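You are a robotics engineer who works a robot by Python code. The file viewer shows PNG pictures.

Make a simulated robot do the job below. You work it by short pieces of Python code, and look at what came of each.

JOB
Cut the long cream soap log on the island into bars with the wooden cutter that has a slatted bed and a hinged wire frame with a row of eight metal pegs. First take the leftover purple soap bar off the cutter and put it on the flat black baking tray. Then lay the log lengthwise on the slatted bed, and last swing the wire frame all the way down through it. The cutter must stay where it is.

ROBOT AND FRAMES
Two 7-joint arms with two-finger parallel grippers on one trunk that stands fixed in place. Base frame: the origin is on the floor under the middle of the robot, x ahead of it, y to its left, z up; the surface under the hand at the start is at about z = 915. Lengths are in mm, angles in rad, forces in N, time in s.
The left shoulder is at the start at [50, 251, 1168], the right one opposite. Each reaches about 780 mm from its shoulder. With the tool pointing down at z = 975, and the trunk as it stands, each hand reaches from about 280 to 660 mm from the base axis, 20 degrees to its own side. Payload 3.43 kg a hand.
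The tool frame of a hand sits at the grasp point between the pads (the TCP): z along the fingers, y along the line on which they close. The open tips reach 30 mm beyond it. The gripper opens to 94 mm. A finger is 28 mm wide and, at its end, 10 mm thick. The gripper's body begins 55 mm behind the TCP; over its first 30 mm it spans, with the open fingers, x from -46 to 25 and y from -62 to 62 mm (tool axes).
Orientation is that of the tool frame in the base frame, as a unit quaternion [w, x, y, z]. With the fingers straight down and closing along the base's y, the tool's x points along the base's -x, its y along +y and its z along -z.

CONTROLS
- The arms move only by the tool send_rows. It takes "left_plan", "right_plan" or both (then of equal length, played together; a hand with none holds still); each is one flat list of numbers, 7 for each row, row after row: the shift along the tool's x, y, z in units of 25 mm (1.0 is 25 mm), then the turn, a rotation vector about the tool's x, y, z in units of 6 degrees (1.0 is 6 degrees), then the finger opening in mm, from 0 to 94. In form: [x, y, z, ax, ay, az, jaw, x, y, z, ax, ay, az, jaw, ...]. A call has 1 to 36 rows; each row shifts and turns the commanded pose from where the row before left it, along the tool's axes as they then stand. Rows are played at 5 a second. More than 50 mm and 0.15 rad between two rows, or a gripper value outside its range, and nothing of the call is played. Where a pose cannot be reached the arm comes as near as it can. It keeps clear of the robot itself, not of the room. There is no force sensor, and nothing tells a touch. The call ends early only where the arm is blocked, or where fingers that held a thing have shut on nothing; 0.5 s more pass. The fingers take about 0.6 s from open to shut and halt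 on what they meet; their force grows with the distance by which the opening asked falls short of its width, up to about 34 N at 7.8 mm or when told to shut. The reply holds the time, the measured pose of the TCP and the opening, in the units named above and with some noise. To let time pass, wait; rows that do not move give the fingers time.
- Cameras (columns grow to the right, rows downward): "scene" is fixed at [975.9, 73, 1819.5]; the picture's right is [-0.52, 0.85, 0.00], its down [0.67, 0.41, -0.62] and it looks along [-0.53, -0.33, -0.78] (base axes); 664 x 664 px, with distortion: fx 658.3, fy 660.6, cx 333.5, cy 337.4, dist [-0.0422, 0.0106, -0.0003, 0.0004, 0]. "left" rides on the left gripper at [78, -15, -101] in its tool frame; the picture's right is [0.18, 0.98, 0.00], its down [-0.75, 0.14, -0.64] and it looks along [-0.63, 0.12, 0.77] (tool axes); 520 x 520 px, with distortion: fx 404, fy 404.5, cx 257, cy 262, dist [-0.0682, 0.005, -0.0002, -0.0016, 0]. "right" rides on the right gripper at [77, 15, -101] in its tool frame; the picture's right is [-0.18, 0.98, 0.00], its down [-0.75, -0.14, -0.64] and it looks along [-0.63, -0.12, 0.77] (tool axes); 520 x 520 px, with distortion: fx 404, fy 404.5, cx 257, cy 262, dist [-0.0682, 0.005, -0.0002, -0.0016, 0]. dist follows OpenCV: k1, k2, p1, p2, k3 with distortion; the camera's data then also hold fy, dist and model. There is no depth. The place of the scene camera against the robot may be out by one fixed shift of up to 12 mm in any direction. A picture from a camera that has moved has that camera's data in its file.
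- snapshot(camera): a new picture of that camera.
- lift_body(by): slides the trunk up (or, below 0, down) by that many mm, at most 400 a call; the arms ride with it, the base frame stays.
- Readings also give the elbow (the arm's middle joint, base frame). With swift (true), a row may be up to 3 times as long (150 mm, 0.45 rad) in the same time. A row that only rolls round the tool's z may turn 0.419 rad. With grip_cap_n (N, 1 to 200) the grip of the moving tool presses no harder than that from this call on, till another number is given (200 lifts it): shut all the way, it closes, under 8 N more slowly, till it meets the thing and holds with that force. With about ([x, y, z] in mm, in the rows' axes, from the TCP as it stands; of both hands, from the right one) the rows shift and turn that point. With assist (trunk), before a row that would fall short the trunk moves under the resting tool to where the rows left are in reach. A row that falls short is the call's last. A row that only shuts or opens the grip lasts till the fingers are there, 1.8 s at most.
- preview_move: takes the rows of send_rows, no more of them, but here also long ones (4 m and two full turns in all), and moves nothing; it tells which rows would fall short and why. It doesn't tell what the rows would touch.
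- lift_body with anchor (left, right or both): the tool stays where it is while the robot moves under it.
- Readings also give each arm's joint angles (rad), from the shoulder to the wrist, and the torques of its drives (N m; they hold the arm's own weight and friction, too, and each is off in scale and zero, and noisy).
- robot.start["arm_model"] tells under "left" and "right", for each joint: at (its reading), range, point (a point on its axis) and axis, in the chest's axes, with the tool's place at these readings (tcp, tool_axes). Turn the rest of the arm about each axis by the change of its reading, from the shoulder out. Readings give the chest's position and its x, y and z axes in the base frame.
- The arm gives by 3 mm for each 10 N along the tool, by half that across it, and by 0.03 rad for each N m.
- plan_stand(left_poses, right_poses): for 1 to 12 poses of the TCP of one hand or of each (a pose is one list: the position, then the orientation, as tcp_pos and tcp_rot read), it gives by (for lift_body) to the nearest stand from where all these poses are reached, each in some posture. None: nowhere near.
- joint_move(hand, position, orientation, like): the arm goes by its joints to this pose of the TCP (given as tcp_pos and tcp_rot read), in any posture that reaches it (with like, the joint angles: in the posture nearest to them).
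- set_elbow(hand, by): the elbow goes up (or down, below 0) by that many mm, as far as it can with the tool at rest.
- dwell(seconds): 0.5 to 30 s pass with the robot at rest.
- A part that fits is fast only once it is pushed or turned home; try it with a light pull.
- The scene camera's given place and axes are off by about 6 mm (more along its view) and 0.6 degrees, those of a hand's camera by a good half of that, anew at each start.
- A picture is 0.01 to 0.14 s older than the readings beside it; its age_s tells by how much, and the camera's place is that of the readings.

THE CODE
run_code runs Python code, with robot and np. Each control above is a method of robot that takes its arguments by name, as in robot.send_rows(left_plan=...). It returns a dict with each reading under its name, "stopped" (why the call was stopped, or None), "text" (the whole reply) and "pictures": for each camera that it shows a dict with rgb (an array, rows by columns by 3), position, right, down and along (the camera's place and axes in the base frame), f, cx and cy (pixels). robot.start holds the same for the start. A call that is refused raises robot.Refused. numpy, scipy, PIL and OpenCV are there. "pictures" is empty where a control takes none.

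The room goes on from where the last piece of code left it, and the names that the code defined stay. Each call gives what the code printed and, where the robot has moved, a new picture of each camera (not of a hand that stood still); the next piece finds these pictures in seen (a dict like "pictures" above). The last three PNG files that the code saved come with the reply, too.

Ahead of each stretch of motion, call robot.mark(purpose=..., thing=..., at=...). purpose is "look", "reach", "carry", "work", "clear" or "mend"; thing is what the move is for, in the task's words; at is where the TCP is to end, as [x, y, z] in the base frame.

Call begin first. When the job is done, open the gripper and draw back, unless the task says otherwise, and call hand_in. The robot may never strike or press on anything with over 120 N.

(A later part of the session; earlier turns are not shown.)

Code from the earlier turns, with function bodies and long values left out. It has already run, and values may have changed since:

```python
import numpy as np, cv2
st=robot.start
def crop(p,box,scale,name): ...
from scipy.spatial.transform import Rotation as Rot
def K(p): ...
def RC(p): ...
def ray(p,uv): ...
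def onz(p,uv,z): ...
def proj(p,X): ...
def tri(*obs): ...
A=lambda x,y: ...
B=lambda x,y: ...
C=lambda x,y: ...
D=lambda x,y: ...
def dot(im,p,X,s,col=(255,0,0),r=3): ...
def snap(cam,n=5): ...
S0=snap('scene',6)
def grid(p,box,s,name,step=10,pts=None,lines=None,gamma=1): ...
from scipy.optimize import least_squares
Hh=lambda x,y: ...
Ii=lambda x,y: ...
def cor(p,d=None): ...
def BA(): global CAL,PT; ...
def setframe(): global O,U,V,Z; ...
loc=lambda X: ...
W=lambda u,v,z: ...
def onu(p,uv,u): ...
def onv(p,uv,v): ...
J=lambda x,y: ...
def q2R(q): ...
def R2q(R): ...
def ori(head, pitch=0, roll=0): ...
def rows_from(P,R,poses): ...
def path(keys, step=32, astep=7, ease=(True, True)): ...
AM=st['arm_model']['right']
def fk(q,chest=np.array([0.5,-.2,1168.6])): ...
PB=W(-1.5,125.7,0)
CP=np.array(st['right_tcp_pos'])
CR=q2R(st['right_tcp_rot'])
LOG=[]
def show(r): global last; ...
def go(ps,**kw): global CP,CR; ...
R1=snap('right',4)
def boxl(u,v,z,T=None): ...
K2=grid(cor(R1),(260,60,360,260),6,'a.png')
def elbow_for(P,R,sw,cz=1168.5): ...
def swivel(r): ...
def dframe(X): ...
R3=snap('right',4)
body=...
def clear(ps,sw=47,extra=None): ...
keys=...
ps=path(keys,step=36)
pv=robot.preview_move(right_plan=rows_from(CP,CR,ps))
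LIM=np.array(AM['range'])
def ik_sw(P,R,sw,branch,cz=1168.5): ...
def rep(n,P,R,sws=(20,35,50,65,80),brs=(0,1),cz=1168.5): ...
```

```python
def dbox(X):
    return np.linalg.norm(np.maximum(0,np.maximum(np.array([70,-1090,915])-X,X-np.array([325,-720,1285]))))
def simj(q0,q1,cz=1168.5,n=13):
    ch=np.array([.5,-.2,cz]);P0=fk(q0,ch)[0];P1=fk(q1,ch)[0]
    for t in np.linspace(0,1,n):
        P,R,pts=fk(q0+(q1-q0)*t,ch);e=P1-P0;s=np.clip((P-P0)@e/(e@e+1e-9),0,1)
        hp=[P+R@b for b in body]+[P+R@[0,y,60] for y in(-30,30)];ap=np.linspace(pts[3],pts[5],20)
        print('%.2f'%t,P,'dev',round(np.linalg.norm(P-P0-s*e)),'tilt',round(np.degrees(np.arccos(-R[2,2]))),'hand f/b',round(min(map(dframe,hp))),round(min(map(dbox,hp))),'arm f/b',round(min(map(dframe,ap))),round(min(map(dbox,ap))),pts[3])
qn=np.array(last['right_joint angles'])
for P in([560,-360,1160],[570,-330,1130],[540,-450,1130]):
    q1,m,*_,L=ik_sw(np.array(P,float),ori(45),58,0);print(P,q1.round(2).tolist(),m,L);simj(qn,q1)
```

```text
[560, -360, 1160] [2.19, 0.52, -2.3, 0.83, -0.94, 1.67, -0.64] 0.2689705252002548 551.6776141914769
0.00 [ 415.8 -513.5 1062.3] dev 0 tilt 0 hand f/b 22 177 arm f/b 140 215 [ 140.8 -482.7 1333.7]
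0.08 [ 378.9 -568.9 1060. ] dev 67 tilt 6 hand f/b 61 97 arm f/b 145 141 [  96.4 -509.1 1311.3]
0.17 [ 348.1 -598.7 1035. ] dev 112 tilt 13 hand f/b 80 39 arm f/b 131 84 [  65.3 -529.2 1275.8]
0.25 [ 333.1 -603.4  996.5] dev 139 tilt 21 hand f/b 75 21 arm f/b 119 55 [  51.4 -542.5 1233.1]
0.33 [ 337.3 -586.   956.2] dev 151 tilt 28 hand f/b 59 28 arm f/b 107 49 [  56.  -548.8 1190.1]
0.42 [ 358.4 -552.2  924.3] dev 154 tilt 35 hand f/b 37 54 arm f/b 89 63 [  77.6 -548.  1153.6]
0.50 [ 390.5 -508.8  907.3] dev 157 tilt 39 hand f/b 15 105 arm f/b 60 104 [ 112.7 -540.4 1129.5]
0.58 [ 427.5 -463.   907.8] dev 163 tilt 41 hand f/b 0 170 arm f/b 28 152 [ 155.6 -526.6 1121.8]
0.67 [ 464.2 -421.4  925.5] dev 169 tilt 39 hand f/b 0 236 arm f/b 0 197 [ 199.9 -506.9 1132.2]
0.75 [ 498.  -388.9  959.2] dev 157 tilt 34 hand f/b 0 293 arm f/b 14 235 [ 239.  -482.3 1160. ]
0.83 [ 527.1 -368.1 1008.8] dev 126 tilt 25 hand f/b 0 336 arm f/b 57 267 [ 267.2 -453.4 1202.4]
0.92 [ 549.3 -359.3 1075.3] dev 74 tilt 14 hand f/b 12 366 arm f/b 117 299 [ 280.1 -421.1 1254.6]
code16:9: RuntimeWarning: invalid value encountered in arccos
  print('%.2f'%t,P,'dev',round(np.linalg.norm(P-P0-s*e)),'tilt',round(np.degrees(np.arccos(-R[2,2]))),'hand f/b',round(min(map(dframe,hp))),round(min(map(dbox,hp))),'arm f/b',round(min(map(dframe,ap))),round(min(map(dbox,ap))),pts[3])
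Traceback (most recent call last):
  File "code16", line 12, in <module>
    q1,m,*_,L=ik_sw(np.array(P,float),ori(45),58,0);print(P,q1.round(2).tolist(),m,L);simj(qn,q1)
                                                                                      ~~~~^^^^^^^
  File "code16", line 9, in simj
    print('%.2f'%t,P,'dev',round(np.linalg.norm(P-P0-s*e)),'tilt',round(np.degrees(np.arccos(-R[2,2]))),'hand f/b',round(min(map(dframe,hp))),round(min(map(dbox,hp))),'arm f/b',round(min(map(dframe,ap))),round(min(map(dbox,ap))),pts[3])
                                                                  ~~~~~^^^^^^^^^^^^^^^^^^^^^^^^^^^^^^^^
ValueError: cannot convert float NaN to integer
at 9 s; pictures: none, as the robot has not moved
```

```python
AXS=np.array(AM['axis']);AXS=AXS/np.linalg.norm(AXS,axis=1)[:,None];PNT=np.array(AM['point']);AT=np.array(AM['at'])
def rod(a,t):
    Kx=np.array([[0,-a[2],a[1]],[a[2],0,-a[0]],[-a[1],a[0],0]]);return np.eye(3)+np.sin(t)*Kx+(1-np.cos(t))*Kx@Kx
def fkj(q,cz=1168.5):
    ch=np.array([.5,-.2,cz]);R=np.eye(3);t=np.zeros(3);pts=[];ax=[]
    for i in range(7):
        p=PNT[i];pts.append(R@p+t+ch);ax.append(R@AXS[i]);Ri=rod(AXS[i],q[i]-AT[i]);t=t+R@(p-Ri@p);R=R@Ri
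    P=R@np.array(AM['tcp'])+t+ch;pts=np.array(pts);ax=np.array(ax)
    return P,R@np.array(AM['tool_axes']).T,pts,np.r_[np.cross(ax,P-pts).T/1000,ax.T]
def track(q,poses,cz=1168.5,sub=6,k=0,q0=None):
    q=np.array(q,float);out=[];Pa,Ra,*_=fkj(q,cz)
    for Pb,Rb,_ in poses:
        w=Rot.from_matrix(Rb@Ra.T).as_rotvec()
        for s in np.arange(1,sub+1)/sub:
            Pt=Pa+(Pb-Pa)*s;Rt=Rot.from_rotvec(w*s).as_matrix()@Ra
            for it in range(3):
                P,R,pts,Jm=fkj(q,cz);e=np.r_[(Pt-P)/1000,Rot.from_matrix(Rt@R.T).as_rotvec()];free=np.ones(7)
                for _ in range(3):
                    Jf=Jm*free;Ji=Jf.T@np.linalg.inv(Jf@Jf.T+1e-5*np.eye(6));dq=Ji@e
                    if k and it==0: dq+=(np.eye(7)-Ji@Jf)@(free*k*(q0-q))/sub
                    bad=((q+dq<LIM[:,0]+.03)|(q+dq>LIM[:,1]-.03))&(free>0)
                    if not bad.any(): break
                    free[bad]=0
                q=q+dq
        P,R,pts,_=fkj(q,cz);out.append((q.copy(),np.linalg.norm(P-Pb),pts));Pa,Ra=Pb,Rb
    return out
qs=[np.array(x['right_joint angles']) for x in [st]+LOG]
p1=path([[*st['right_tcp_pos'],180,0,0,94],[330,-440,1265,105,0,0,86],[PB[0]-3,PB[1]+4,1200,52,0,0,80],[PB[0],PB[1],1120,43.9,0,0,80]],astep=8)
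print(track(qs[0],p1)[-1][0].round(2).tolist(),qs[1].tolist())
for a,b in((1,2),(3,4)):
    P,R,*_=fkj(qs[b]);print(track(qs[a],[(P,R,0)],sub=20)[-1][0].round(3).tolist(),qs[b].tolist())
print(robot.start['text'])
```

```text
[-0.23, 2.34, -0.1, 1.48, -0.76, 1.33, -0.91] [-0.232, 2.29, -0.042, 1.48, -0.831, 1.372, -0.862]
[-0.394, 2.187, -0.076, 1.592, -0.94, 1.104, -0.823] [-0.393, 2.18, -0.07, 1.592, -0.949, 1.11, -0.819]
[-0.394, 2.253, 0.011, 1.489, -0.866, 1.239, -0.829] [-0.394, 2.25, 0.014, 1.489, -0.869, 1.241, -0.827]
clock: 0.0
left_tcp_pos: [341.7, -8.1, 1285.7]
left_tcp_rot: [0.0, 0.001, 1.0, 0.0]
left_opening: 94.2
left_joint angles: [2.246, 0.059, -1.372, 1.265, -0.953, 1.948, -1.742]
left_joint torques: [10.47, 3.17, 3.99, -2.87, 0.02, 0.03, 0.06]
left_elbow: [280.4, 250.1, 1357.3]
right_tcp_pos: [241.9, -322.7, 1285.6]
right_tcp_rot: [0.0, -0.001, 1.0, 0.001]
right_opening: 94.2
right_joint angles: [0.199, 2.234, 0.579, 1.918, -0.609, 1.925, -2.47]
right_joint torques: [2.84, 5.98, 3.29, -4.12, 0.12, -0.09, -0.03]
right_elbow: [28.0, -479.9, 1359.1]
trunk travel left (down, up): [-384.0, 48.0]
chest position: [0.5, -0.2, 1168.6]
chest axes: [[1.0, -0.0002, 0.0], [0.0002, 1.0, 0.0], [0.0, 0.0, 1.0]]
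at 9 s; pictures: none, as the robot has not moved
```

```python
def elbow_to(q,z,cz):
    q=np.array(q,float);P0,R0_,pts,_=fkj(q,cz);prev=None
    for i in range(3000):
        P,R,pts,Jm=fkj(q,cz)
        if abs(pts[3][2]-z)<.6: break
        n=np.linalg.svd(Jm)[2][-1];dz=fkj(q+1e-4*n,cz)[2][3][2]-pts[3][2]
        qq=q+n*.004*np.sign(dz*(z-pts[3][2]))+np.linalg.pinv(Jm)@np.r_[(P0-P)/1000,Rot.from_matrix(R0_@R.T).as_rotvec()]
        if ((qq<LIM[:,0]+.03)|(qq>LIM[:,1]-.03)).any(): break
        q=qq
    return q
def armc(pts): return round(min(dframe(x) for x in np.r_[np.linspace(pts[1],pts[3],20),np.linspace(pts[3],pts[5],30)]))
def prt(o,ps,every=1,extra=None):
    for i,((q,e,pts),(P,R,j)) in enumerate(zip(o,ps)):
        if i%every==0 or i==len(o)-1: print(P,q.round(2).tolist(),'e',round(e),'el',pts[3].round(),'arm',armc(pts),'hand',round(min(dframe(P+R@b) for b in body)),'' if extra is None else round(min(dframe(P+R@b) for b in extra)))
cz=1216.
Pa=CP+[0,0,48]
for pit,rol in((36,-12),(36,12)):
    print(pit,rol,Pa-190*ori(44,pit,rol)[:,2])
pA=path([[*Pa,44,0,0,0],[*W(15,128,1125),30,38,0,0]])
oA=track(qn,pA,cz);prt(oA,pA,2)
for dz in(5,-8,-16,-24):
    q=elbow_to(oA[-1][0],cz+dz,cz);print('dz',dz,q.round(2).tolist(),fkj(q,cz)[2][3])
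    pB=path([[*W(15,128,1125),30,38,0,0],[*W(130,132,1110),34,22,0,0],[*W(205,112,1090),38,9,0,0],[*W(250,65,1058),41,2,0,0],[588,-303,1005,45,0,0,0],[588,-303,976,45,0,0,0]],step=32)
    oB=track(q,pB,cz);prt(oB,pB,3)
```

```text
36 -12 [ 313.4 -567.8 1260.4]
36 12 [ 357.8 -613.8 1260.4]
[ 415.6 -513.2 1110.9] [-0.36, 2.23, 0.0, 1.5, -0.87, 1.23, -0.82] e 0 el [ 134. -487. 1379.] arm 128 hand 35 
[ 414.  -513.3 1115.2] [-0.2, 2.11, -0.07, 1.55, -0.85, 1.16, -0.79] e 0 el [ 100. -508. 1360.] arm 128 hand 34 
[ 412.2 -513.5 1120.2] [0.08, 1.99, -0.26, 1.62, -0.84, 1.05, -0.77] e 0 el [  60. -525. 1333.] arm 128 hand 33 
[ 410.8 -513.6 1124.2] [0.34, 1.96, -0.51, 1.69, -0.77, 0.91, -0.8] e 0 el [  32. -530. 1321.] arm 128 hand 33 
[ 410.5 -513.6 1125. ] [0.38, 1.97, -0.55, 1.7, -0.75, 0.88, -0.82] e 0 el [  27. -530. 1320.] arm 129 hand 32 
dz 5 [1.53, 1.72, -1.35, 1.7, -1.19, 1.18, -0.57] [  26.5 -548.6 1221.5]
[ 421.1 -510.6 1124.3] [1.53, 1.67, -1.34, 1.67, -1.22, 1.21, -0.55] e 0 el [  40. -549. 1221.] arm 115 hand 34 
[ 497.9 -476.8 1113.6] [1.57, 1.3, -1.33, 1.42, -1.41, 1.41, -0.46] e 0 el [ 149. -533. 1220.] arm 95 hand 39 
[ 570.1 -421.1 1092.6] [1.63, 0.86, -1.43, 1.01, -1.55, 1.59, -0.5] e 0 el [ 260. -463. 1231.] arm 84 hand 21 
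[ 592.8 -341.9 1050.2] [1.58, 0.6, -1.5, 0.88, -1.6, 1.62, -0.46] e 0 el [ 307. -403. 1221.] arm 80 hand 53 
[ 588.  -303.   985.3] [1.48, 0.55, -1.53, 0.93, -1.63, 1.52, -0.41] e 0 el [ 313. -390. 1192.] arm 44 hand 68 
[ 588. -303.  976.] [1.46, 0.55, -1.53, 0.92, -1.63, 1.5, -0.41] e 0 el [ 313. -389. 1188.] arm 37 hand 68 
dz -8 [1.86, 1.71, -1.63, 1.7, -1.24, 1.23, -0.55] [  29.2 -548.7 1208.5]
[ 421.1 -510.6 1124.3] [1.86, 1.67, -1.63, 1.67, -1.25, 1.24, -0.54] e 0 el [  42. -549. 1212.] arm 113 hand 34 
[ 497.9 -476.8 1113.6] [1.83, 1.3, -1.67, 1.42, -1.33, 1.34, -0.47] e 0 el [ 146. -533. 1239.] arm 101 hand 39 
[ 570.1 -421.1 1092.6] [1.78, 0.85, -1.73, 1.01, -1.37, 1.49, -0.51] e 0 el [ 257. -463. 1257.] arm 92 hand 21 
[ 592.8 -341.9 1050.2] [1.7, 0.59, -1.78, 0.88, -1.39, 1.52, -0.46] e 0 el [ 306. -402. 1246.] arm 89 hand 53 
[ 588.  -303.   985.3] [1.6, 0.54, -1.81, 0.93, -1.42, 1.41, -0.41] e 0 el [ 316. -388. 1219.] arm 55 hand 68 
[ 588. -303.  976.] [1.58, 0.54, -1.81, 0.92, -1.42, 1.39, -0.42] e 0 el [ 316. -387. 1214.] arm 47 hand 68 
dz -16 [2.06, 1.72, -1.8, 1.7, -1.27, 1.26, -0.54] [  31.2 -548.6 1200.6]
[ 421.1 -510.6 1124.3] [2.05, 1.67, -1.81, 1.67, -1.27, 1.26, -0.53] e 0 el [  44. -549. 1207.] arm 112 hand 34 
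[ 497.9 -476.8 1113.6] [1.98, 1.29, -1.87, 1.42, -1.28, 1.29, -0.49] e 0 el [ 144. -532. 1251.] arm 104 hand 39 
[ 570.1 -421.1 1092.6] [1.87, 0.84, -1.92, 1.01, -1.25, 1.43, -0.53] e 0 el [ 256. -460. 1273.] arm 97 hand 21 
[ 592.8 -341.9 1050.2] [1.77, 0.58, -1.95, 0.88, -1.26, 1.46, -0.48] e 0 el [ 306. -398. 1261.] arm 95 hand 53 
[ 588.  -303.   985.3] [1.67, 0.52, -1.97, 0.93, -1.29, 1.34, -0.43] e 0 el [ 317. -384. 1235.] arm 61 hand 68 
[ 588. -303.  976.] [1.65, 0.52, -1.98, 0.92, -1.29, 1.33, -0.43] e 0 el [ 318. -383. 1230.] arm 53 hand 68 
dz -24 [2.25, 1.73, -1.96, 1.7, -1.3, 1.29, -0.54] [  33.5 -548.2 1192.5]
[ 421.1 -510.6 1124.3] [2.24, 1.68, -1.98, 1.67, -1.29, 1.28, -0.53] e 0 el [  45. -549. 1202.] arm 111 hand 34 
[ 497.9 -476.8 1113.6] [2.13, 1.28, -2.06, 1.42, -1.22, 1.25, -0.5] e 0 el [ 143. -531. 1262.] arm 106 hand 39 
[ 570.1 -421.1 1092.6] [1.95, 0.81, -2.08, 1.01, -1.14, 1.37, -0.55] e 0 el [ 256. -456. 1287.] arm 102 hand 21 
[ 592.8 -341.9 1050.2] [1.83, 0.55, -2.1, 0.88, -1.13, 1.4, -0.5] e 0 el [ 307. -393. 1274.] arm 99 hand 53 
[ 588.  -303.   985.3] [1.73, 0.5, -2.12, 0.93, -1.16, 1.29, -0.45] e 0 el [ 319. -378. 1248.] arm 66 hand 68 
[ 588. -303.  976.] [1.71, 0.49, -2.12, 0.92, -1.16, 1.27, -0.45] e 0 el [ 320. -377. 1243.] arm 59 hand 68
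at 9 s; pictures: none, as the robot has not moved
```

```python
for pit in(12,14,16,18,20):print(pit,robot.plan_stand(right_poses=[[609,-55,965-45]+R2q(ori(50.6,pit))])['text'])
robot.mark(purpose='carry',thing='leftover purple soap bar',at=[588,-303,976])
r=robot.lift_body(by=45);CP=CP+[0,0,45];show(r)
pA=path([[*CP,44,0,0,0],[*W(15,128,1122),30,39,0,0]],astep=8)
pv=robot.preview_move(right_plan=rows_from(CP,CR,pA));print(pv['text'])
if pv['text']=='every row is in reach': r=go(pA)
```

```text
12 by: None
14 by: 0.0
16 by: 0.0
18 by: 0.0
20 by: 0.0
stopped None t 10.6
right_tcp_pos [417.3, -514.1, 1106.7]
right_opening 59.3
right_elbow [142.7, -480.8, 1384.1]
right_joint angles [-0.4, 2.265, -0.002, 1.487, -0.848, 1.227, -0.84]
right_joint torques [9.27, 9.26, 4.79, -4.12, 0.17, -0.02, -0.03]
chest position [0.5, 0.2, 1212.7]
cmd [ 415.9 -513.2 1107. ] err [ 1.4 -0.9 -0.3] rot err deg [0.21, 0.09, 0.05]
every row is in reach
stopped None t 12.4
right_tcp_pos [410.7, -513.6, 1122.4]
right_opening 59.3
right_elbow [24.9, -530.4, 1316.6]
right_joint angles [0.393, 1.962, -0.571, 1.7, -0.733, 0.867, -0.836]
right_joint torques [5.21, 10.41, 6.66, -2.57, 0.61, -0.7, -0.06]
chest position [0.2, 0.4, 1212.6]
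cmd [ 410.5 -513.6 1122. ] err [0.2 0.  0.4] rot err deg [-0.1, 0.04, 0.08]
at 12 s; pictures: scene, right, left
```

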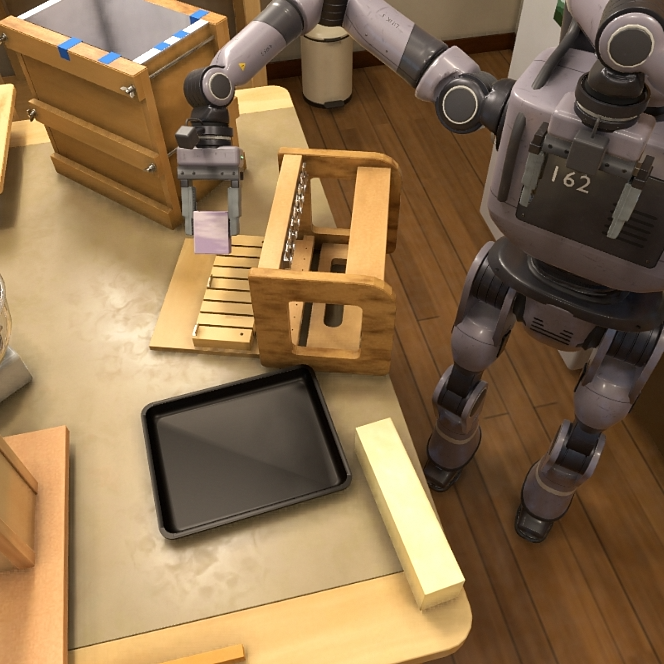

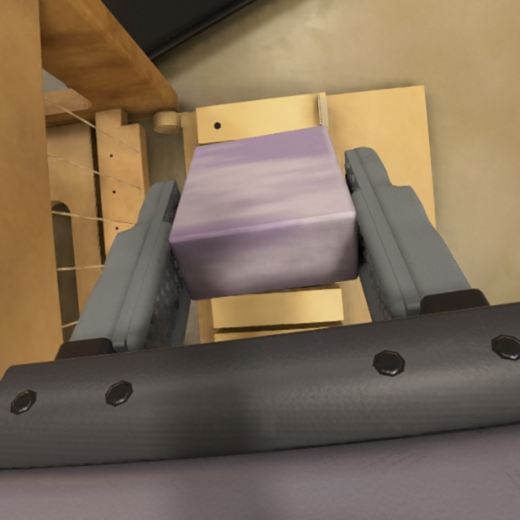

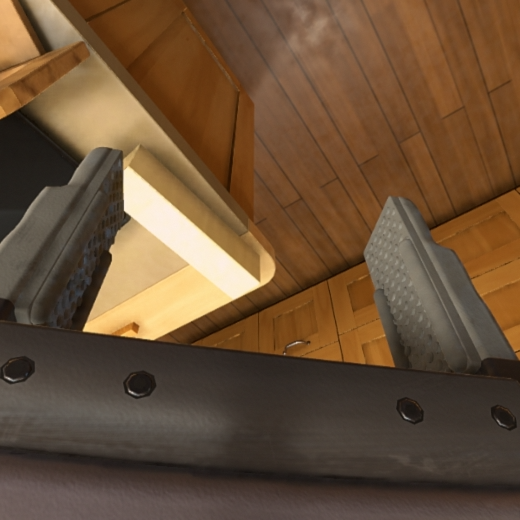

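```python
R5=snap('right',5);R5['cam']='right';S5=snap('scene',5);S5['cam']='scene'
K5=grid(cor(R5),(90,70,250,200),7,'a.png',gamma=.8)
cz=1212.6;qn=np.array(last['right_joint angles']);z0=fkj(qn,cz)[2][3][2];print(z0)
for dz in(-22,-26,-30,-34): print(dz,elbow_to(qn,cz+dz,cz).round(2).tolist())
r=robot.set_elbow(hand='right',by=float(cz-28-z0));show(r);print(r['text'][:200])
pB=path([[*CP,30,39,0,0],[*W(130,134,1110),34,22,0,0],[*W(207,114,1088),38,9,0,0],[*W(250,65,1056),41,2,0,0],[588,-303,1005,45,0,0,0]],step=32)
prt(track(last['right_joint angles'],pB,cz),pB,1)
print(robot.preview_move(right_plan=rows_from(CP,CR,pB))['text'])
```

```text
1314.6780203964502
-22 [2.18, 1.73, -1.91, 1.7, -1.28, 1.26, -0.55]
-26 [2.27, 1.73, -1.98, 1.7, -1.29, 1.28, -0.55]
-30 [2.35, 1.74, -2.05, 1.7, -1.31, 1.29, -0.54]
-34 [2.42, 1.75, -2.11, 1.7, -1.32, 1.31, -0.54]
stopped None t 15.5
right_tcp_pos [410.4, -513.1, 1122.2]
right_opening 59.3
right_elbow [31.1, -551.2, 1190.4]
right_joint angles [2.199, 1.728, -1.918, 1.702, -1.283, 1.271, -0.548]
right_joint torques [4.82, -6.58, 7.32, 0.58, 0.51, -0.84, -0.01]
chest position [0.3, 0.5, 1213.1]
cmd [ 410.5 -513.6 1122. ] err [-0.1  0.5  0.2] rot err deg [-0.08, 0.27, 0.24]
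clock: 15.5
left_tcp_pos: [341.4, -7.6, 1329.6]
left_tcp_rot: [0.0, 0.001, 1.0, 0.0]
left_opening: 94.2
left_joint angles: [2.241, 0.056, -1.361, 1.262, -0.96, 1.957, -1.74]
left_joint torques: [10.28
[ 421.2 -510.8 1121.8] [2.19, 1.68, -1.93, 1.67, -1.28, 1.26, -0.54] e 0 el [  43. -549. 1199.] arm 109 hand 33 
[ 442.2 -504.  1120.6] [2.17, 1.58, -1.96, 1.61, -1.27, 1.26, -0.52] e 0 el [  68. -549. 1216.] arm 107 hand 37 
[ 471.2 -492.1 1117.5] [2.14, 1.43, -1.99, 1.51, -1.26, 1.26, -0.51] e 0 el [ 106. -543. 1238.] arm 105 hand 40 
[ 499.1 -478.  1113.1] [2.09, 1.28, -2.01, 1.4, -1.23, 1.27, -0.5] e 0 el [ 144. -531. 1257.] arm 103 hand 41 
[ 525.9 -462.1 1108. ] [2.04, 1.12, -2.02, 1.28, -1.21, 1.3, -0.51] e 0 el [ 184. -512. 1271.] arm 101 hand 39 
[ 551.  -444.5 1100.9] [1.99, 0.97, -2.03, 1.13, -1.18, 1.34, -0.53] e 0 el [ 222. -486. 1279.] arm 99 hand 33 
[ 572.2 -423.3 1091.3] [1.93, 0.82, -2.04, 0.98, -1.16, 1.39, -0.56] e 0 el [ 257. -456. 1280.] arm 97 hand 24 
[ 584.3 -396.8 1079.4] [1.89, 0.7, -2.05, 0.9, -1.16, 1.42, -0.55] e 0 el [ 280. -430. 1278.] arm 97 hand 28 
[ 591.7 -369.3 1066. ] [1.85, 0.61, -2.05, 0.86, -1.16, 1.44, -0.53] e 0 el [ 297. -408. 1273.] arm 96 hand 47 
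[ 593.3 -343.2 1048.5] [1.82, 0.56, -2.06, 0.87, -1.17, 1.42, -0.5] e 0 el [ 306. -394. 1268.] arm 95 hand 53 
[ 592.  -320.5 1026.7] [1.78, 0.52, -2.07, 0.9, -1.18, 1.39, -0.47] e 0 el [ 313. -385. 1260.] arm 93 hand 63 
[ 589.7 -308.5 1012.4] [1.77, 0.51, -2.07, 0.92, -1.18, 1.36, -0.45] e 0 el [ 315. -382. 1255.] arm 85 hand 67 
[ 588. -303. 1005.] [1.76, 0.51, -2.08, 0.94, -1.19, 1.34, -0.44] e 0 el [ 316. -381. 1253.] arm 80 hand 68 
every row is in reach
at 16 s; pictures: scene, a.png
```

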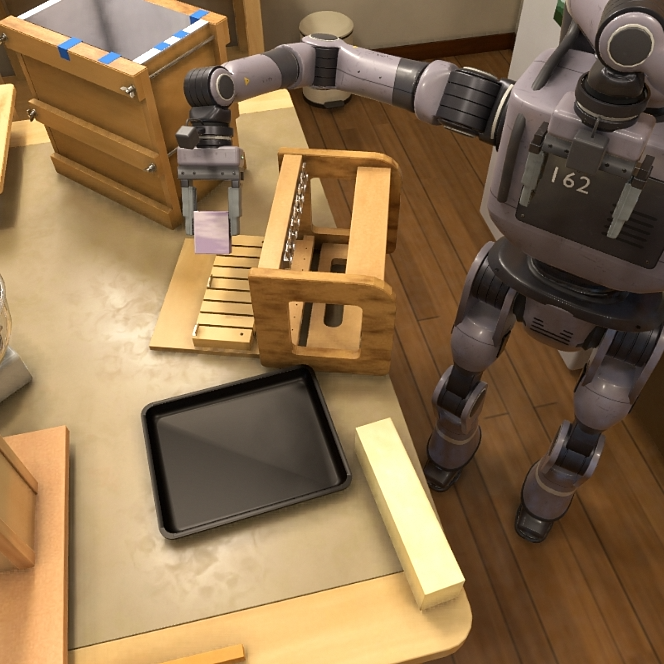

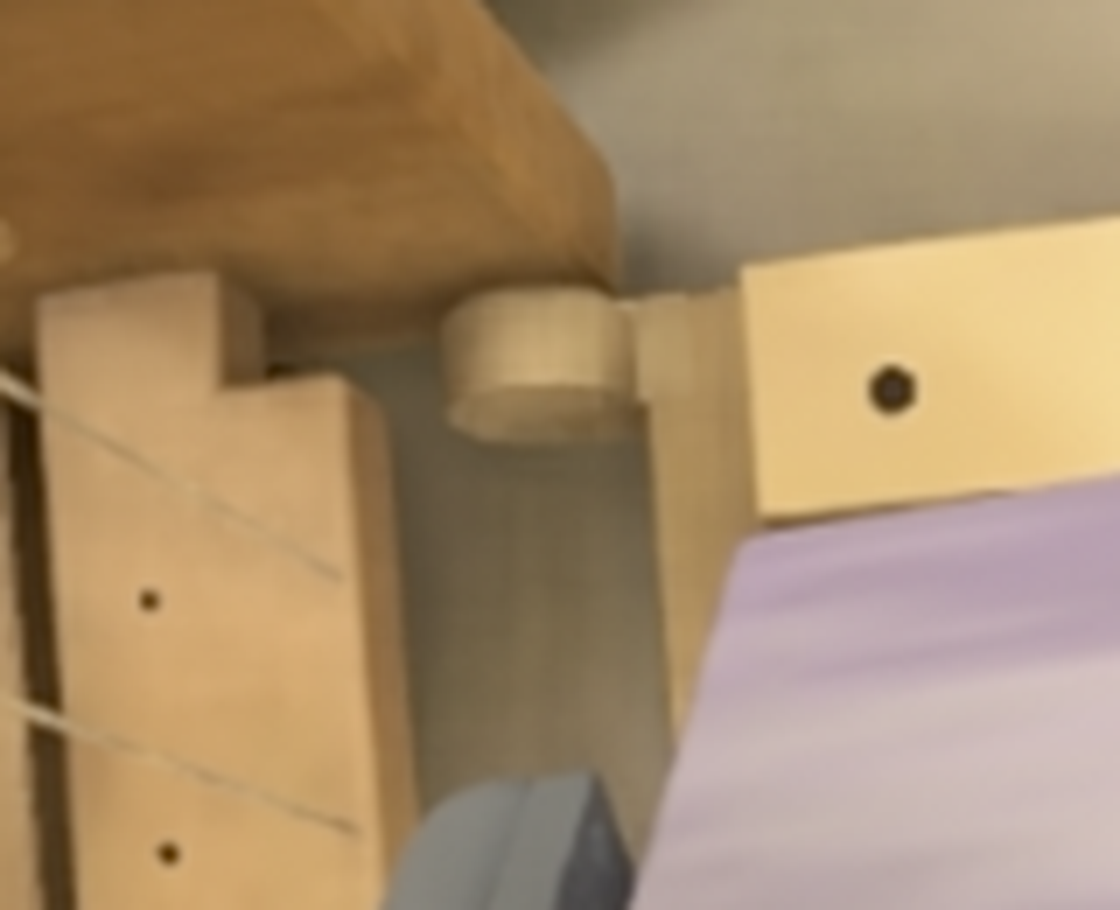

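```python
robot.mark(purpose='carry',thing='leftover purple soap bar',at=[588,-303,976])
r=go(pB);print(swivel(r),armc(fkj(np.array(r['right_joint angles']),cz)[2]))
R6=snap('right',5);R6['cam']='right';S6=snap('scene',5);S6['cam']='scene';L6=snap('left',5);L6['cam']='left'
K6=grid(cor(R6),(0,0,520,380),2.4,'a.png',gamma=.6)
K7=grid(cor(S6),(130,280,370,550),4.5,'b.png',gamma=.6)
```

```text
stopped None t 18.5
right_tcp_pos [588.6, -302.3, 1004.7]
right_opening 59.3
right_elbow [314.9, -380.2, 1255.7]
right_joint angles [1.766, 0.501, -2.108, 0.934, -1.157, 1.328, -0.45]
right_joint torques [15.29, -1.12, 5.06, -2.65, 0.19, -0.12, -0.08]
chest position [0.2, 0.1, 1213.2]
cmd [ 588. -303. 1005.] err [ 0.6  0.7 -0.3] rot err deg [0.11, 0.04, 0.03]
63.332032429807064 80
at 19 s; pictures: scene, right, a.png, b.png
```

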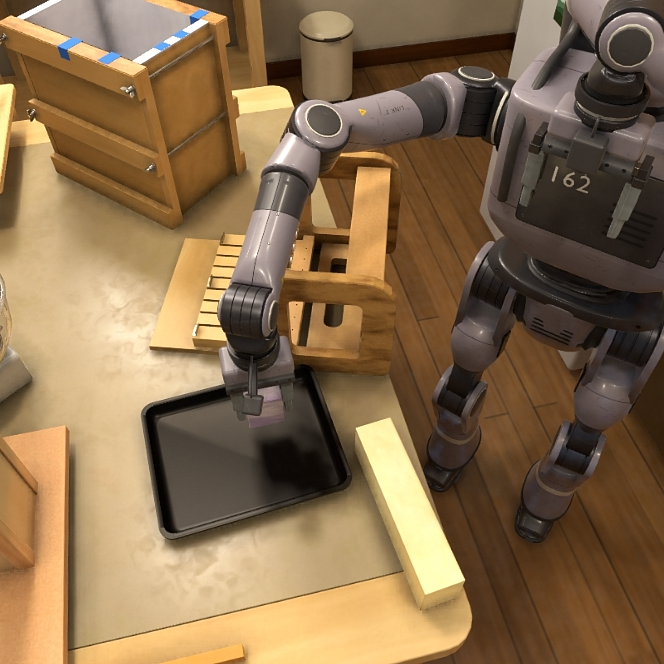

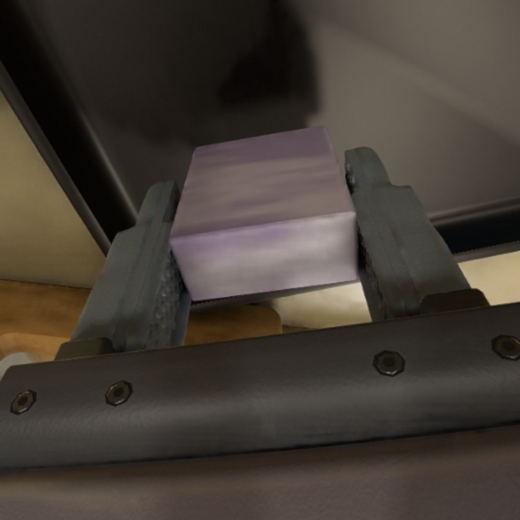

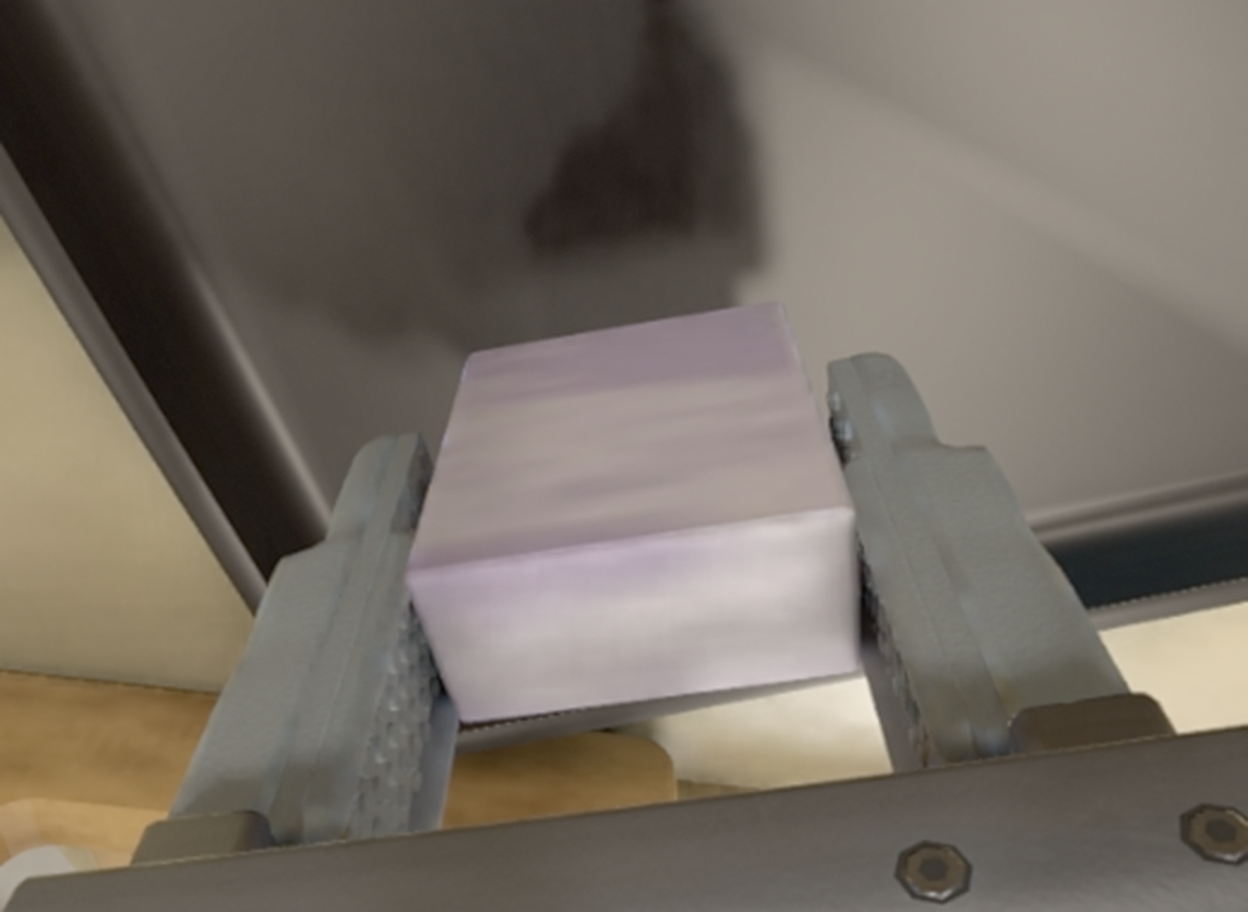

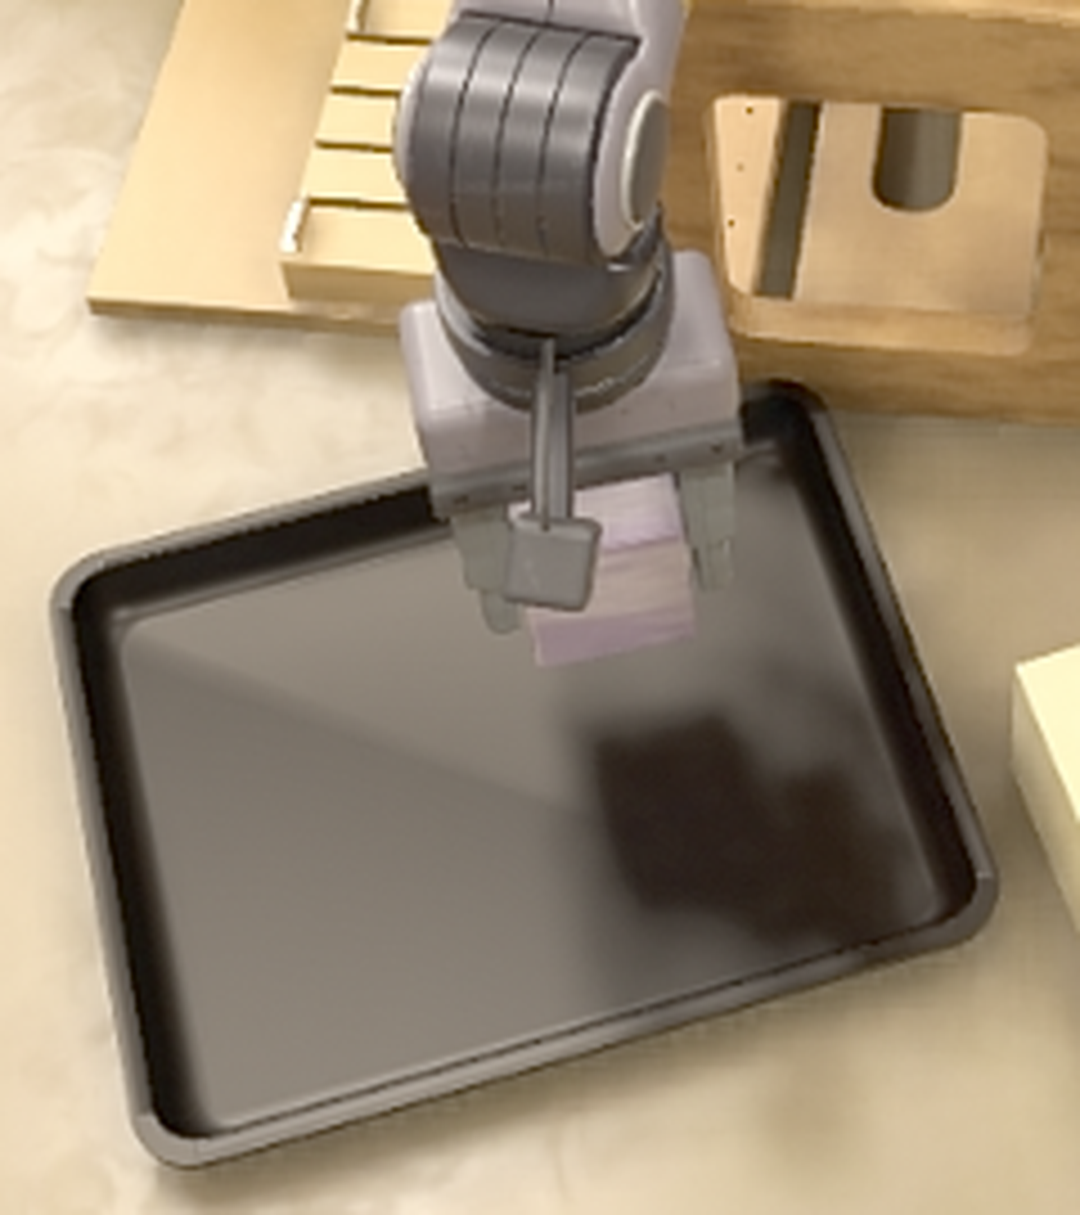

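```python
r=go([(np.array([588,-303,z]),CR,0) for z in(996,986,979,975.5)]);print(armc(fkj(np.array(r['right_joint angles']),cz)[2]))
S7=snap('scene',4);S7['cam']='scene'
K7=grid(cor(S7),(220,370,340,480),8,'b.png',gamma=.6)
```

```text
stopped None t 19.6
right_tcp_pos [586.8, -303.9, 978.0]
right_opening 59.3
right_elbow [319.7, -378.6, 1239.5]
right_joint angles [1.71, 0.496, -2.108, 0.916, -1.169, 1.283, -0.456]
right_joint torques [13.22, -1.22, 3.74, -1.85, 0.19, -0.21, 0.02]
chest position [0.3, 0.1, 1213.6]
cmd [ 588.  -303.   975.5] err [-1.2 -0.9  2.5] rot err deg [0.21, 0.09, -0.08]
57
at 20 s; pictures: scene, right, b.png
```

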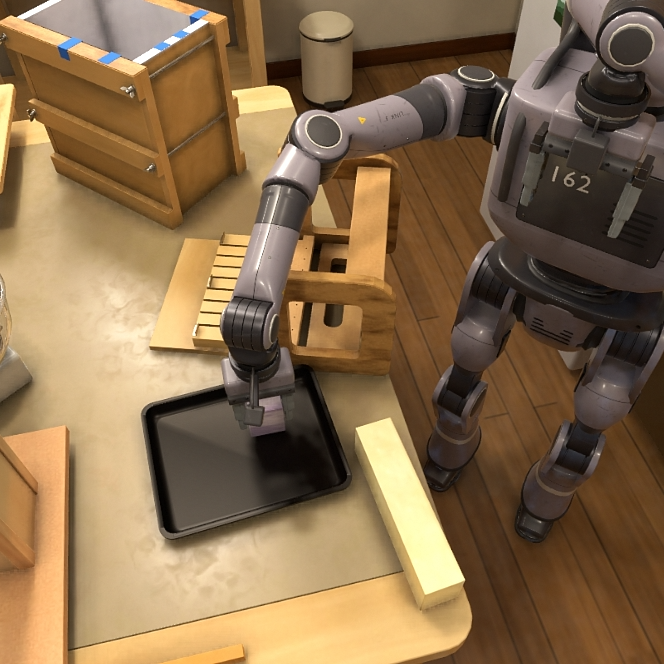

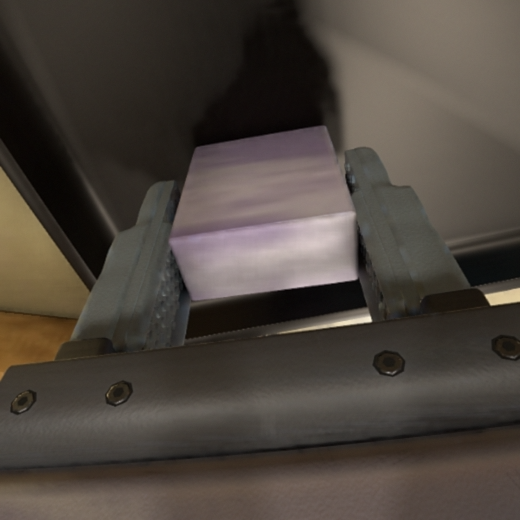

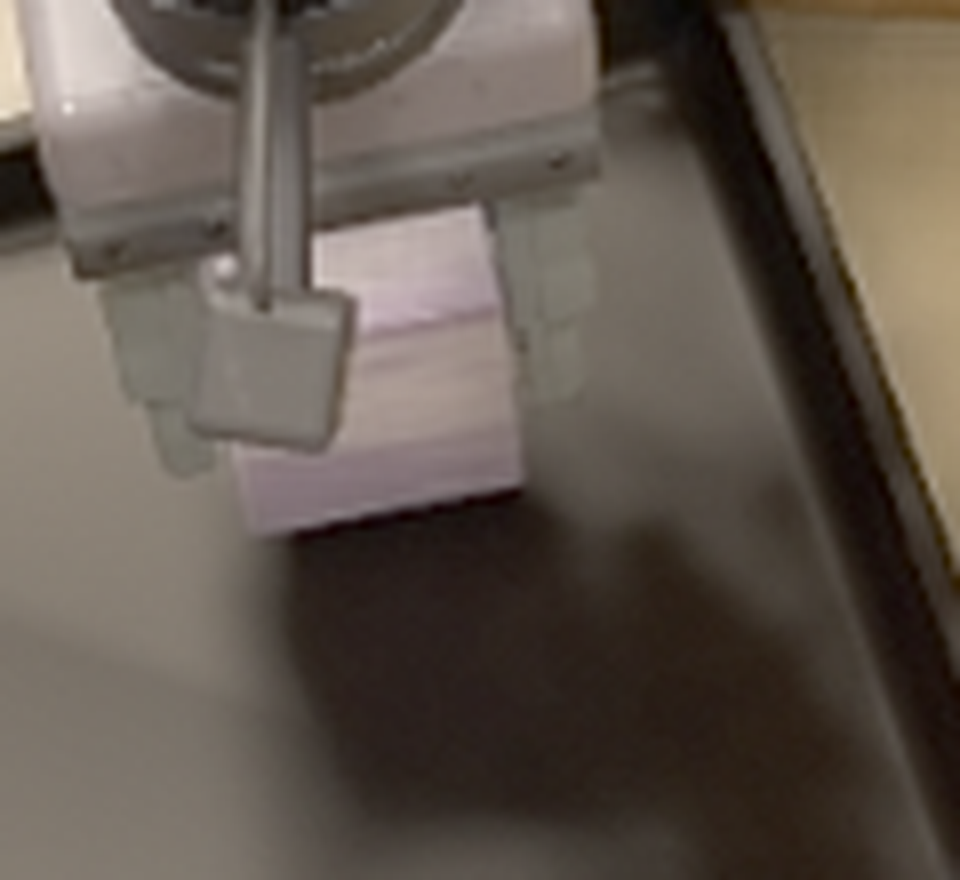

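```python
S=cor(S0)
cs=np.array([onz(S,C(*u),980.7) for u in [(917,764),(1034,719),(810,234),(708,265)]]);LC=cs.mean(0);d=cs[0]+cs[1]-cs[2]-cs[3];LH=np.degrees(np.arctan2(d[1],d[0]));print(cs,LC,LH,np.linalg.norm(d)/2)
X,e=tri((S,J(397,63)),(cor(R1),K2(137,1140)));print('stop top',loc(X),e)
X,e=tri((S,J(385,165)),(cor(R1),K2(165,968)));print('stop foot',loc(X),e)
PIT=16
dl=np.array([np.cos(np.radians(LH)),np.sin(np.radians(LH)),0])
PG=LC-3*dl;PG[2]=968
PG0=PG-75*ori(LH,PIT)[:,2]
kC=[[588,-303,977,45,0,0,86],[588,-302,1020,45,0,0,86],[588,-265,1062,45,2,0,86],[589,-160,1075,48,11,0,86],[*PG0,LH,PIT,0,86]]
pC=path(kC,step=36);pC2=path([[*PG0,LH,PIT,0,86],[*PG,LH,PIT,0,86]])
oC=track(last['right_joint angles'],pC+pC2,cz);prt(oC,pC+pC2,1)
Rg=ori(LH,PIT);nl=np.cross(Z,dl)
logp=np.array([Rg.T@(LC+a*dl+b*nl-Z*c-PG) for a in np.linspace(-128,128,17) for b in(-28,28) for c in(0,66)])
HU=np.degrees(np.arctan2(U[1],U[0]))
kD=[[*PG,LH,PIT,0,0],[*(PG+[-1,-4,40]),LH,PIT,0,0],[606,-130,1072,LH,PIT,0,0],[*W(302,-20,1080),54,PIT,0,0],[*W(282,52,1080),54,PIT,0,0],[*W(225,108,1078),42,PIT,0,0],[*W(130,133,1068),30,PIT,0,0],[*W(25,131,1052),HU,PIT,0,0],[*W(-3,126,1030),HU,PIT,0,0]]
pD=path(kD,step=32)+[(W(-3,126,1004),ori(HU,PIT),0)]
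oD=track(oC[-1][0],pD,cz);print();prt(oD,pD,1,logp)
print([round(elbow_for(P,R,0,cz)[2]) for P,R,j in pC+pC2+pD])
print(robot.preview_move(right_plan=rows_from(CP,CR,(pC+pC2+pD)[1::2]+pD[-1:]))['text'])
```

```text
[[ 709.2   25.2  980.7]
 [ 667.5   58.7  980.7]
 [ 509.1 -134.1  980.7]
 [ 549.9 -168.   980.7]] [608.9 -54.5 980.7] 50.53766116559724 249.93643809658656
stop top [-124.3  160.   958.9] [0.3, 0.3]
stop foot [-101.9  160.   950.4] [0.5, 0.5]
[ 588.  -302.9  988.9] [1.74, 0.5, -2.11, 0.93, -1.17, 1.3, -0.45] e 0 el [ 318. -379. 1247.] arm 68 hand 68 
[ 588.  -302.3 1012.6] [1.78, 0.5, -2.1, 0.94, -1.16, 1.35, -0.44] e 0 el [ 316. -380. 1259.] arm 87 hand 68 
[ 588.  -290.5 1043.3] [1.84, 0.49, -2.09, 0.96, -1.15, 1.39, -0.42] e 0 el [ 314. -377. 1274.] arm 98 hand 72 
[ 588.  -263.2 1062.5] [1.87, 0.47, -2.07, 0.99, -1.13, 1.4, -0.36] e 0 el [ 315. -370. 1284.] arm 102 hand 83 
[ 588.2 -230.  1069.4] [1.88, 0.44, -2.05, 1.04, -1.13, 1.36, -0.3] e 0 el [ 317. -362. 1289.] arm 104 hand 95 
[ 588.5 -196.4 1073.4] [1.89, 0.41, -2.02, 1.08, -1.12, 1.3, -0.26] e 0 el [ 319. -354. 1292.] arm 105 hand 106 
[ 589.  -162.6 1075. ] [1.88, 0.37, -2.0, 1.1, -1.12, 1.25, -0.21] e 0 el [ 323. -343. 1292.] arm 106 hand 117 
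[ 590.  -129.3 1069.8] [1.87, 0.32, -1.99, 1.09, -1.13, 1.2, -0.18] e 0 el [ 329. -328. 1289.] arm 106 hand 129 
[ 591.9  -98.4 1056. ] [1.83, 0.26, -1.98, 1.07, -1.14, 1.15, -0.16] e 0 el [ 335. -311. 1281.] arm 105 hand 142 
[ 593.2  -81.2 1045.6] [1.81, 0.22, -1.98, 1.05, -1.15, 1.12, -0.15] e 0 el [ 338. -299. 1274.] arm 104 hand 150 
[ 593.9  -72.8 1040.1] [1.79, 0.2, -1.98, 1.04, -1.15, 1.1, -0.14] e 0 el [ 340. -293. 1270.] arm 103 hand 154 
[ 595.5  -70.9 1031.5] [1.78, 0.19, -1.99, 1.02, -1.15, 1.09, -0.15] e 0 el [ 342. -290. 1265.] arm 101 hand 157 
[ 598.6  -67.1 1014.4] [1.74, 0.17, -1.99, 0.99, -1.16, 1.07, -0.16] e 0 el [ 344. -284. 1255.] arm 95 hand 161 
[603.  -61.7 989.9] [1.69, 0.14, -2.0, 0.93, -1.17, 1.04, -0.18] e 0 el [ 347. -273. 1239.] arm 78 hand 168 
[605.7 -58.5 975.3] [1.65, 0.11, -2.01, 0.88, -1.17, 1.03, -0.2] e 0 el [ 348. -266. 1228.] arm 67 hand 172 
[607.  -56.9 968. ] [1.63, 0.1, -2.01, 0.86, -1.17, 1.02, -0.21] e 0 el [ 348. -263. 1223.] arm 62 hand 174 

[606.7 -57.2 979. ] [1.66, 0.11, -2.0, 0.88, -1.17, 1.03, -0.2] e 0 el [ 348. -265. 1230.] arm 70 hand 173 117
[ 606.1  -59.6 1001. ] [1.7, 0.12, -1.99, 0.9, -1.16, 1.07, -0.19] e 0 el [ 347. -270. 1242.] arm 85 hand 171 115
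[ 606.   -71.1 1030. ] [1.75, 0.16, -1.98, 0.94, -1.14, 1.11, -0.2] e 0 el [ 344. -281. 1259.] arm 100 hand 165 110
[ 606.   -92.7 1052.9] [1.8, 0.22, -1.97, 0.98, -1.13, 1.15, -0.22] e 0 el [ 339. -299. 1272.] arm 103 hand 153 100
[ 606.  -119.6 1069.2] [1.83, 0.29, -1.96, 1.01, -1.12, 1.18, -0.25] e 0 el [ 333. -319. 1280.] arm 104 hand 142 88
[ 605.7 -150.6 1074.6] [1.85, 0.36, -1.96, 1.05, -1.12, 1.19, -0.3] e 0 el [ 327. -340. 1283.] arm 103 hand 130 74
[ 604.4 -182.  1077.4] [1.85, 0.44, -1.96, 1.07, -1.12, 1.21, -0.37] e 0 el [ 319. -360. 1283.] arm 102 hand 116 60
[ 603.1 -213.5 1079.1] [1.86, 0.5, -1.96, 1.07, -1.11, 1.23, -0.45] e 0 el [ 311. -379. 1281.] arm 100 hand 101 45
[ 602.3 -245.1 1080. ] [1.86, 0.56, -1.96, 1.07, -1.11, 1.25, -0.52] e 0 el [ 304. -394. 1279.] arm 99 hand 87 31
[ 605.4 -276.4 1080. ] [1.85, 0.6, -1.95, 1.02, -1.1, 1.27, -0.61] e 0 el [ 299. -404. 1275.] arm 97 hand 76 20
[ 613.5 -306.9 1080. ] [1.83, 0.6, -1.94, 0.91, -1.09, 1.31, -0.71] e 0 el [ 300. -405. 1270.] arm 95 hand 70 23
[ 615.4 -338.2 1079.9] [1.81, 0.62, -1.94, 0.84, -1.08, 1.34, -0.79] e 0 el [ 297. -410. 1266.] arm 94 hand 58 42
[ 606.9 -368.5 1079.3] [1.83, 0.7, -1.96, 0.88, -1.09, 1.33, -0.75] e 0 el [ 285. -428. 1267.] arm 93 hand 41 47
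[ 593.2 -396.9 1078.3] [1.86, 0.79, -1.98, 0.96, -1.12, 1.3, -0.66] e 0 el [ 267. -449. 1269.] arm 94 hand 28 50
[ 574.8 -422.3 1076.3] [1.9, 0.88, -2.01, 1.05, -1.15, 1.28, -0.58] e 0 el [ 246. -470. 1269.] arm 95 hand 26 53
[ 551.2 -443.  1073.1] [1.94, 0.99, -2.04, 1.17, -1.2, 1.26, -0.49] e 0 el [ 220. -490. 1269.] arm 96 hand 27 54
[ 525.5 -461.  1069.4] [1.98, 1.1, -2.06, 1.29, -1.25, 1.26, -0.42] e 0 el [ 193. -508. 1265.] arm 98 hand 28 56
[ 498.7 -477.2 1065.7] [2.03, 1.2, -2.08, 1.39, -1.3, 1.27, -0.38] e 0 el [ 165. -523. 1258.] arm 100 hand 31 58
[ 470.8 -491.5 1062.3] [2.07, 1.31, -2.09, 1.48, -1.35, 1.29, -0.36] e 0 el [ 136. -535. 1248.] arm 102 hand 32 58
[ 442.2 -504.  1057.6] [2.1, 1.43, -2.09, 1.57, -1.4, 1.32, -0.35] e 0 el [ 107. -543. 1235.] arm 101 hand 30 58
[ 413.9 -514.2 1048.6] [2.12, 1.54, -2.08, 1.65, -1.45, 1.35, -0.36] e 0 el [  79. -548. 1219.] arm 92 hand 27 55
[ 400.  -518.2 1036.6] [2.12, 1.59, -2.09, 1.69, -1.48, 1.34, -0.37] e 0 el [  65. -549. 1210.] arm 83 hand 24 52
[ 393.5 -519.8 1030. ] [2.11, 1.62, -2.09, 1.7, -1.49, 1.34, -0.38] e 0 el [  58. -549. 1206.] arm 78 hand 23 51
[ 393.5 -519.8 1004. ] [2.07, 1.62, -2.14, 1.7, -1.5, 1.25, -0.39] e 0 el [  59. -549. 1205.] arm 64 hand 23 51
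[541, 540, 538, 534, 529, 523, 521, 521, 524, 527, 529, 530, 535, 542, 546, 549, 547, 545, 541, 536, 532, 527, 525, 524, 525, 531, 544, 551, 547, 538, 526, 510, 492, 476, 459, 443, 427, 419, 416, 416]
every row is in reach
at 20 s; pictures: scene
```

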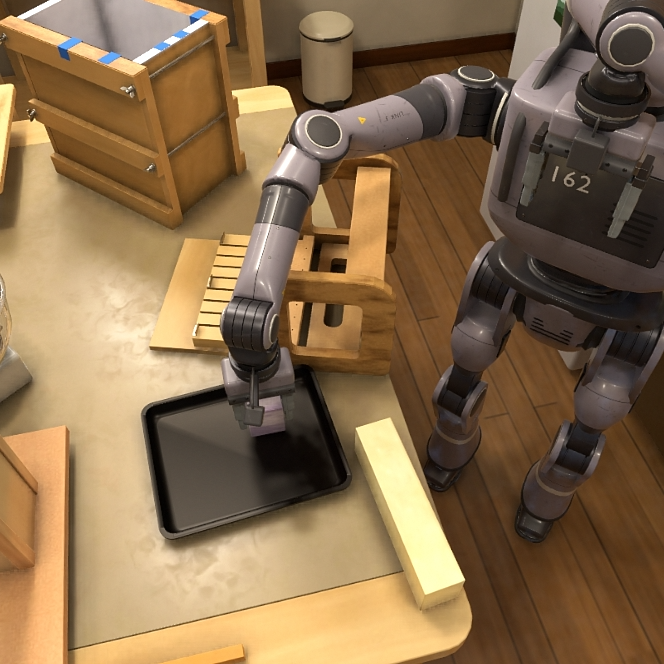

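```python
robot.mark(purpose='clear',thing='leftover purple soap bar',at=[588,-302,1020])
r=go([(CP.copy(),CR,86)])
robot.mark(purpose='reach',thing='long cream soap log',at=[float(a) for a in PG])
r=go(pC)
R8=snap('right',5);R8['cam']='right';S8=snap('scene',4);S8['cam']='scene'
ln=[(cs[i],cs[(i+1)%4]) for i in range(4)]
K8=grid(cor(R8),(0,0,520,380),2.4,'a.png',lines=ln)
```

```text
stopped None t 20.5
right_tcp_pos [588.9, -305.4, 974.1]
right_opening 86.1
right_elbow [320.7, -376.9, 1241.2]
right_joint angles [1.707, 0.496, -2.108, 0.916, -1.169, 1.279, -0.456]
right_joint torques [15.15, 0.08, 4.26, -1.93, 0.03, -0.22, 0.06]
chest position [0.6, 0.0, 1213.4]
cmd [ 588.  -303.   975.5] err [ 0.9 -2.4 -1.4] rot err deg [0.21, 0.09, -0.08]
stopped None t 23.3
right_tcp_pos [593.7, -71.6, 1038.7]
right_opening 86.1
right_elbow [337.3, -294.9, 1268.6]
right_joint angles [1.784, 0.204, -1.97, 1.03, -1.161, 1.108, -0.147]
right_joint torques [15.7, 1.01, 5.09, -2.12, 0.18, -0.45, -0.02]
chest position [0.8, -0.1, 1213.6]
cmd [ 593.9  -72.8 1040.1] err [-0.2  1.2 -1.4] rot err deg [0.13, 0.18, -0.07]
at 23 s; pictures: scene, right, a.png
```

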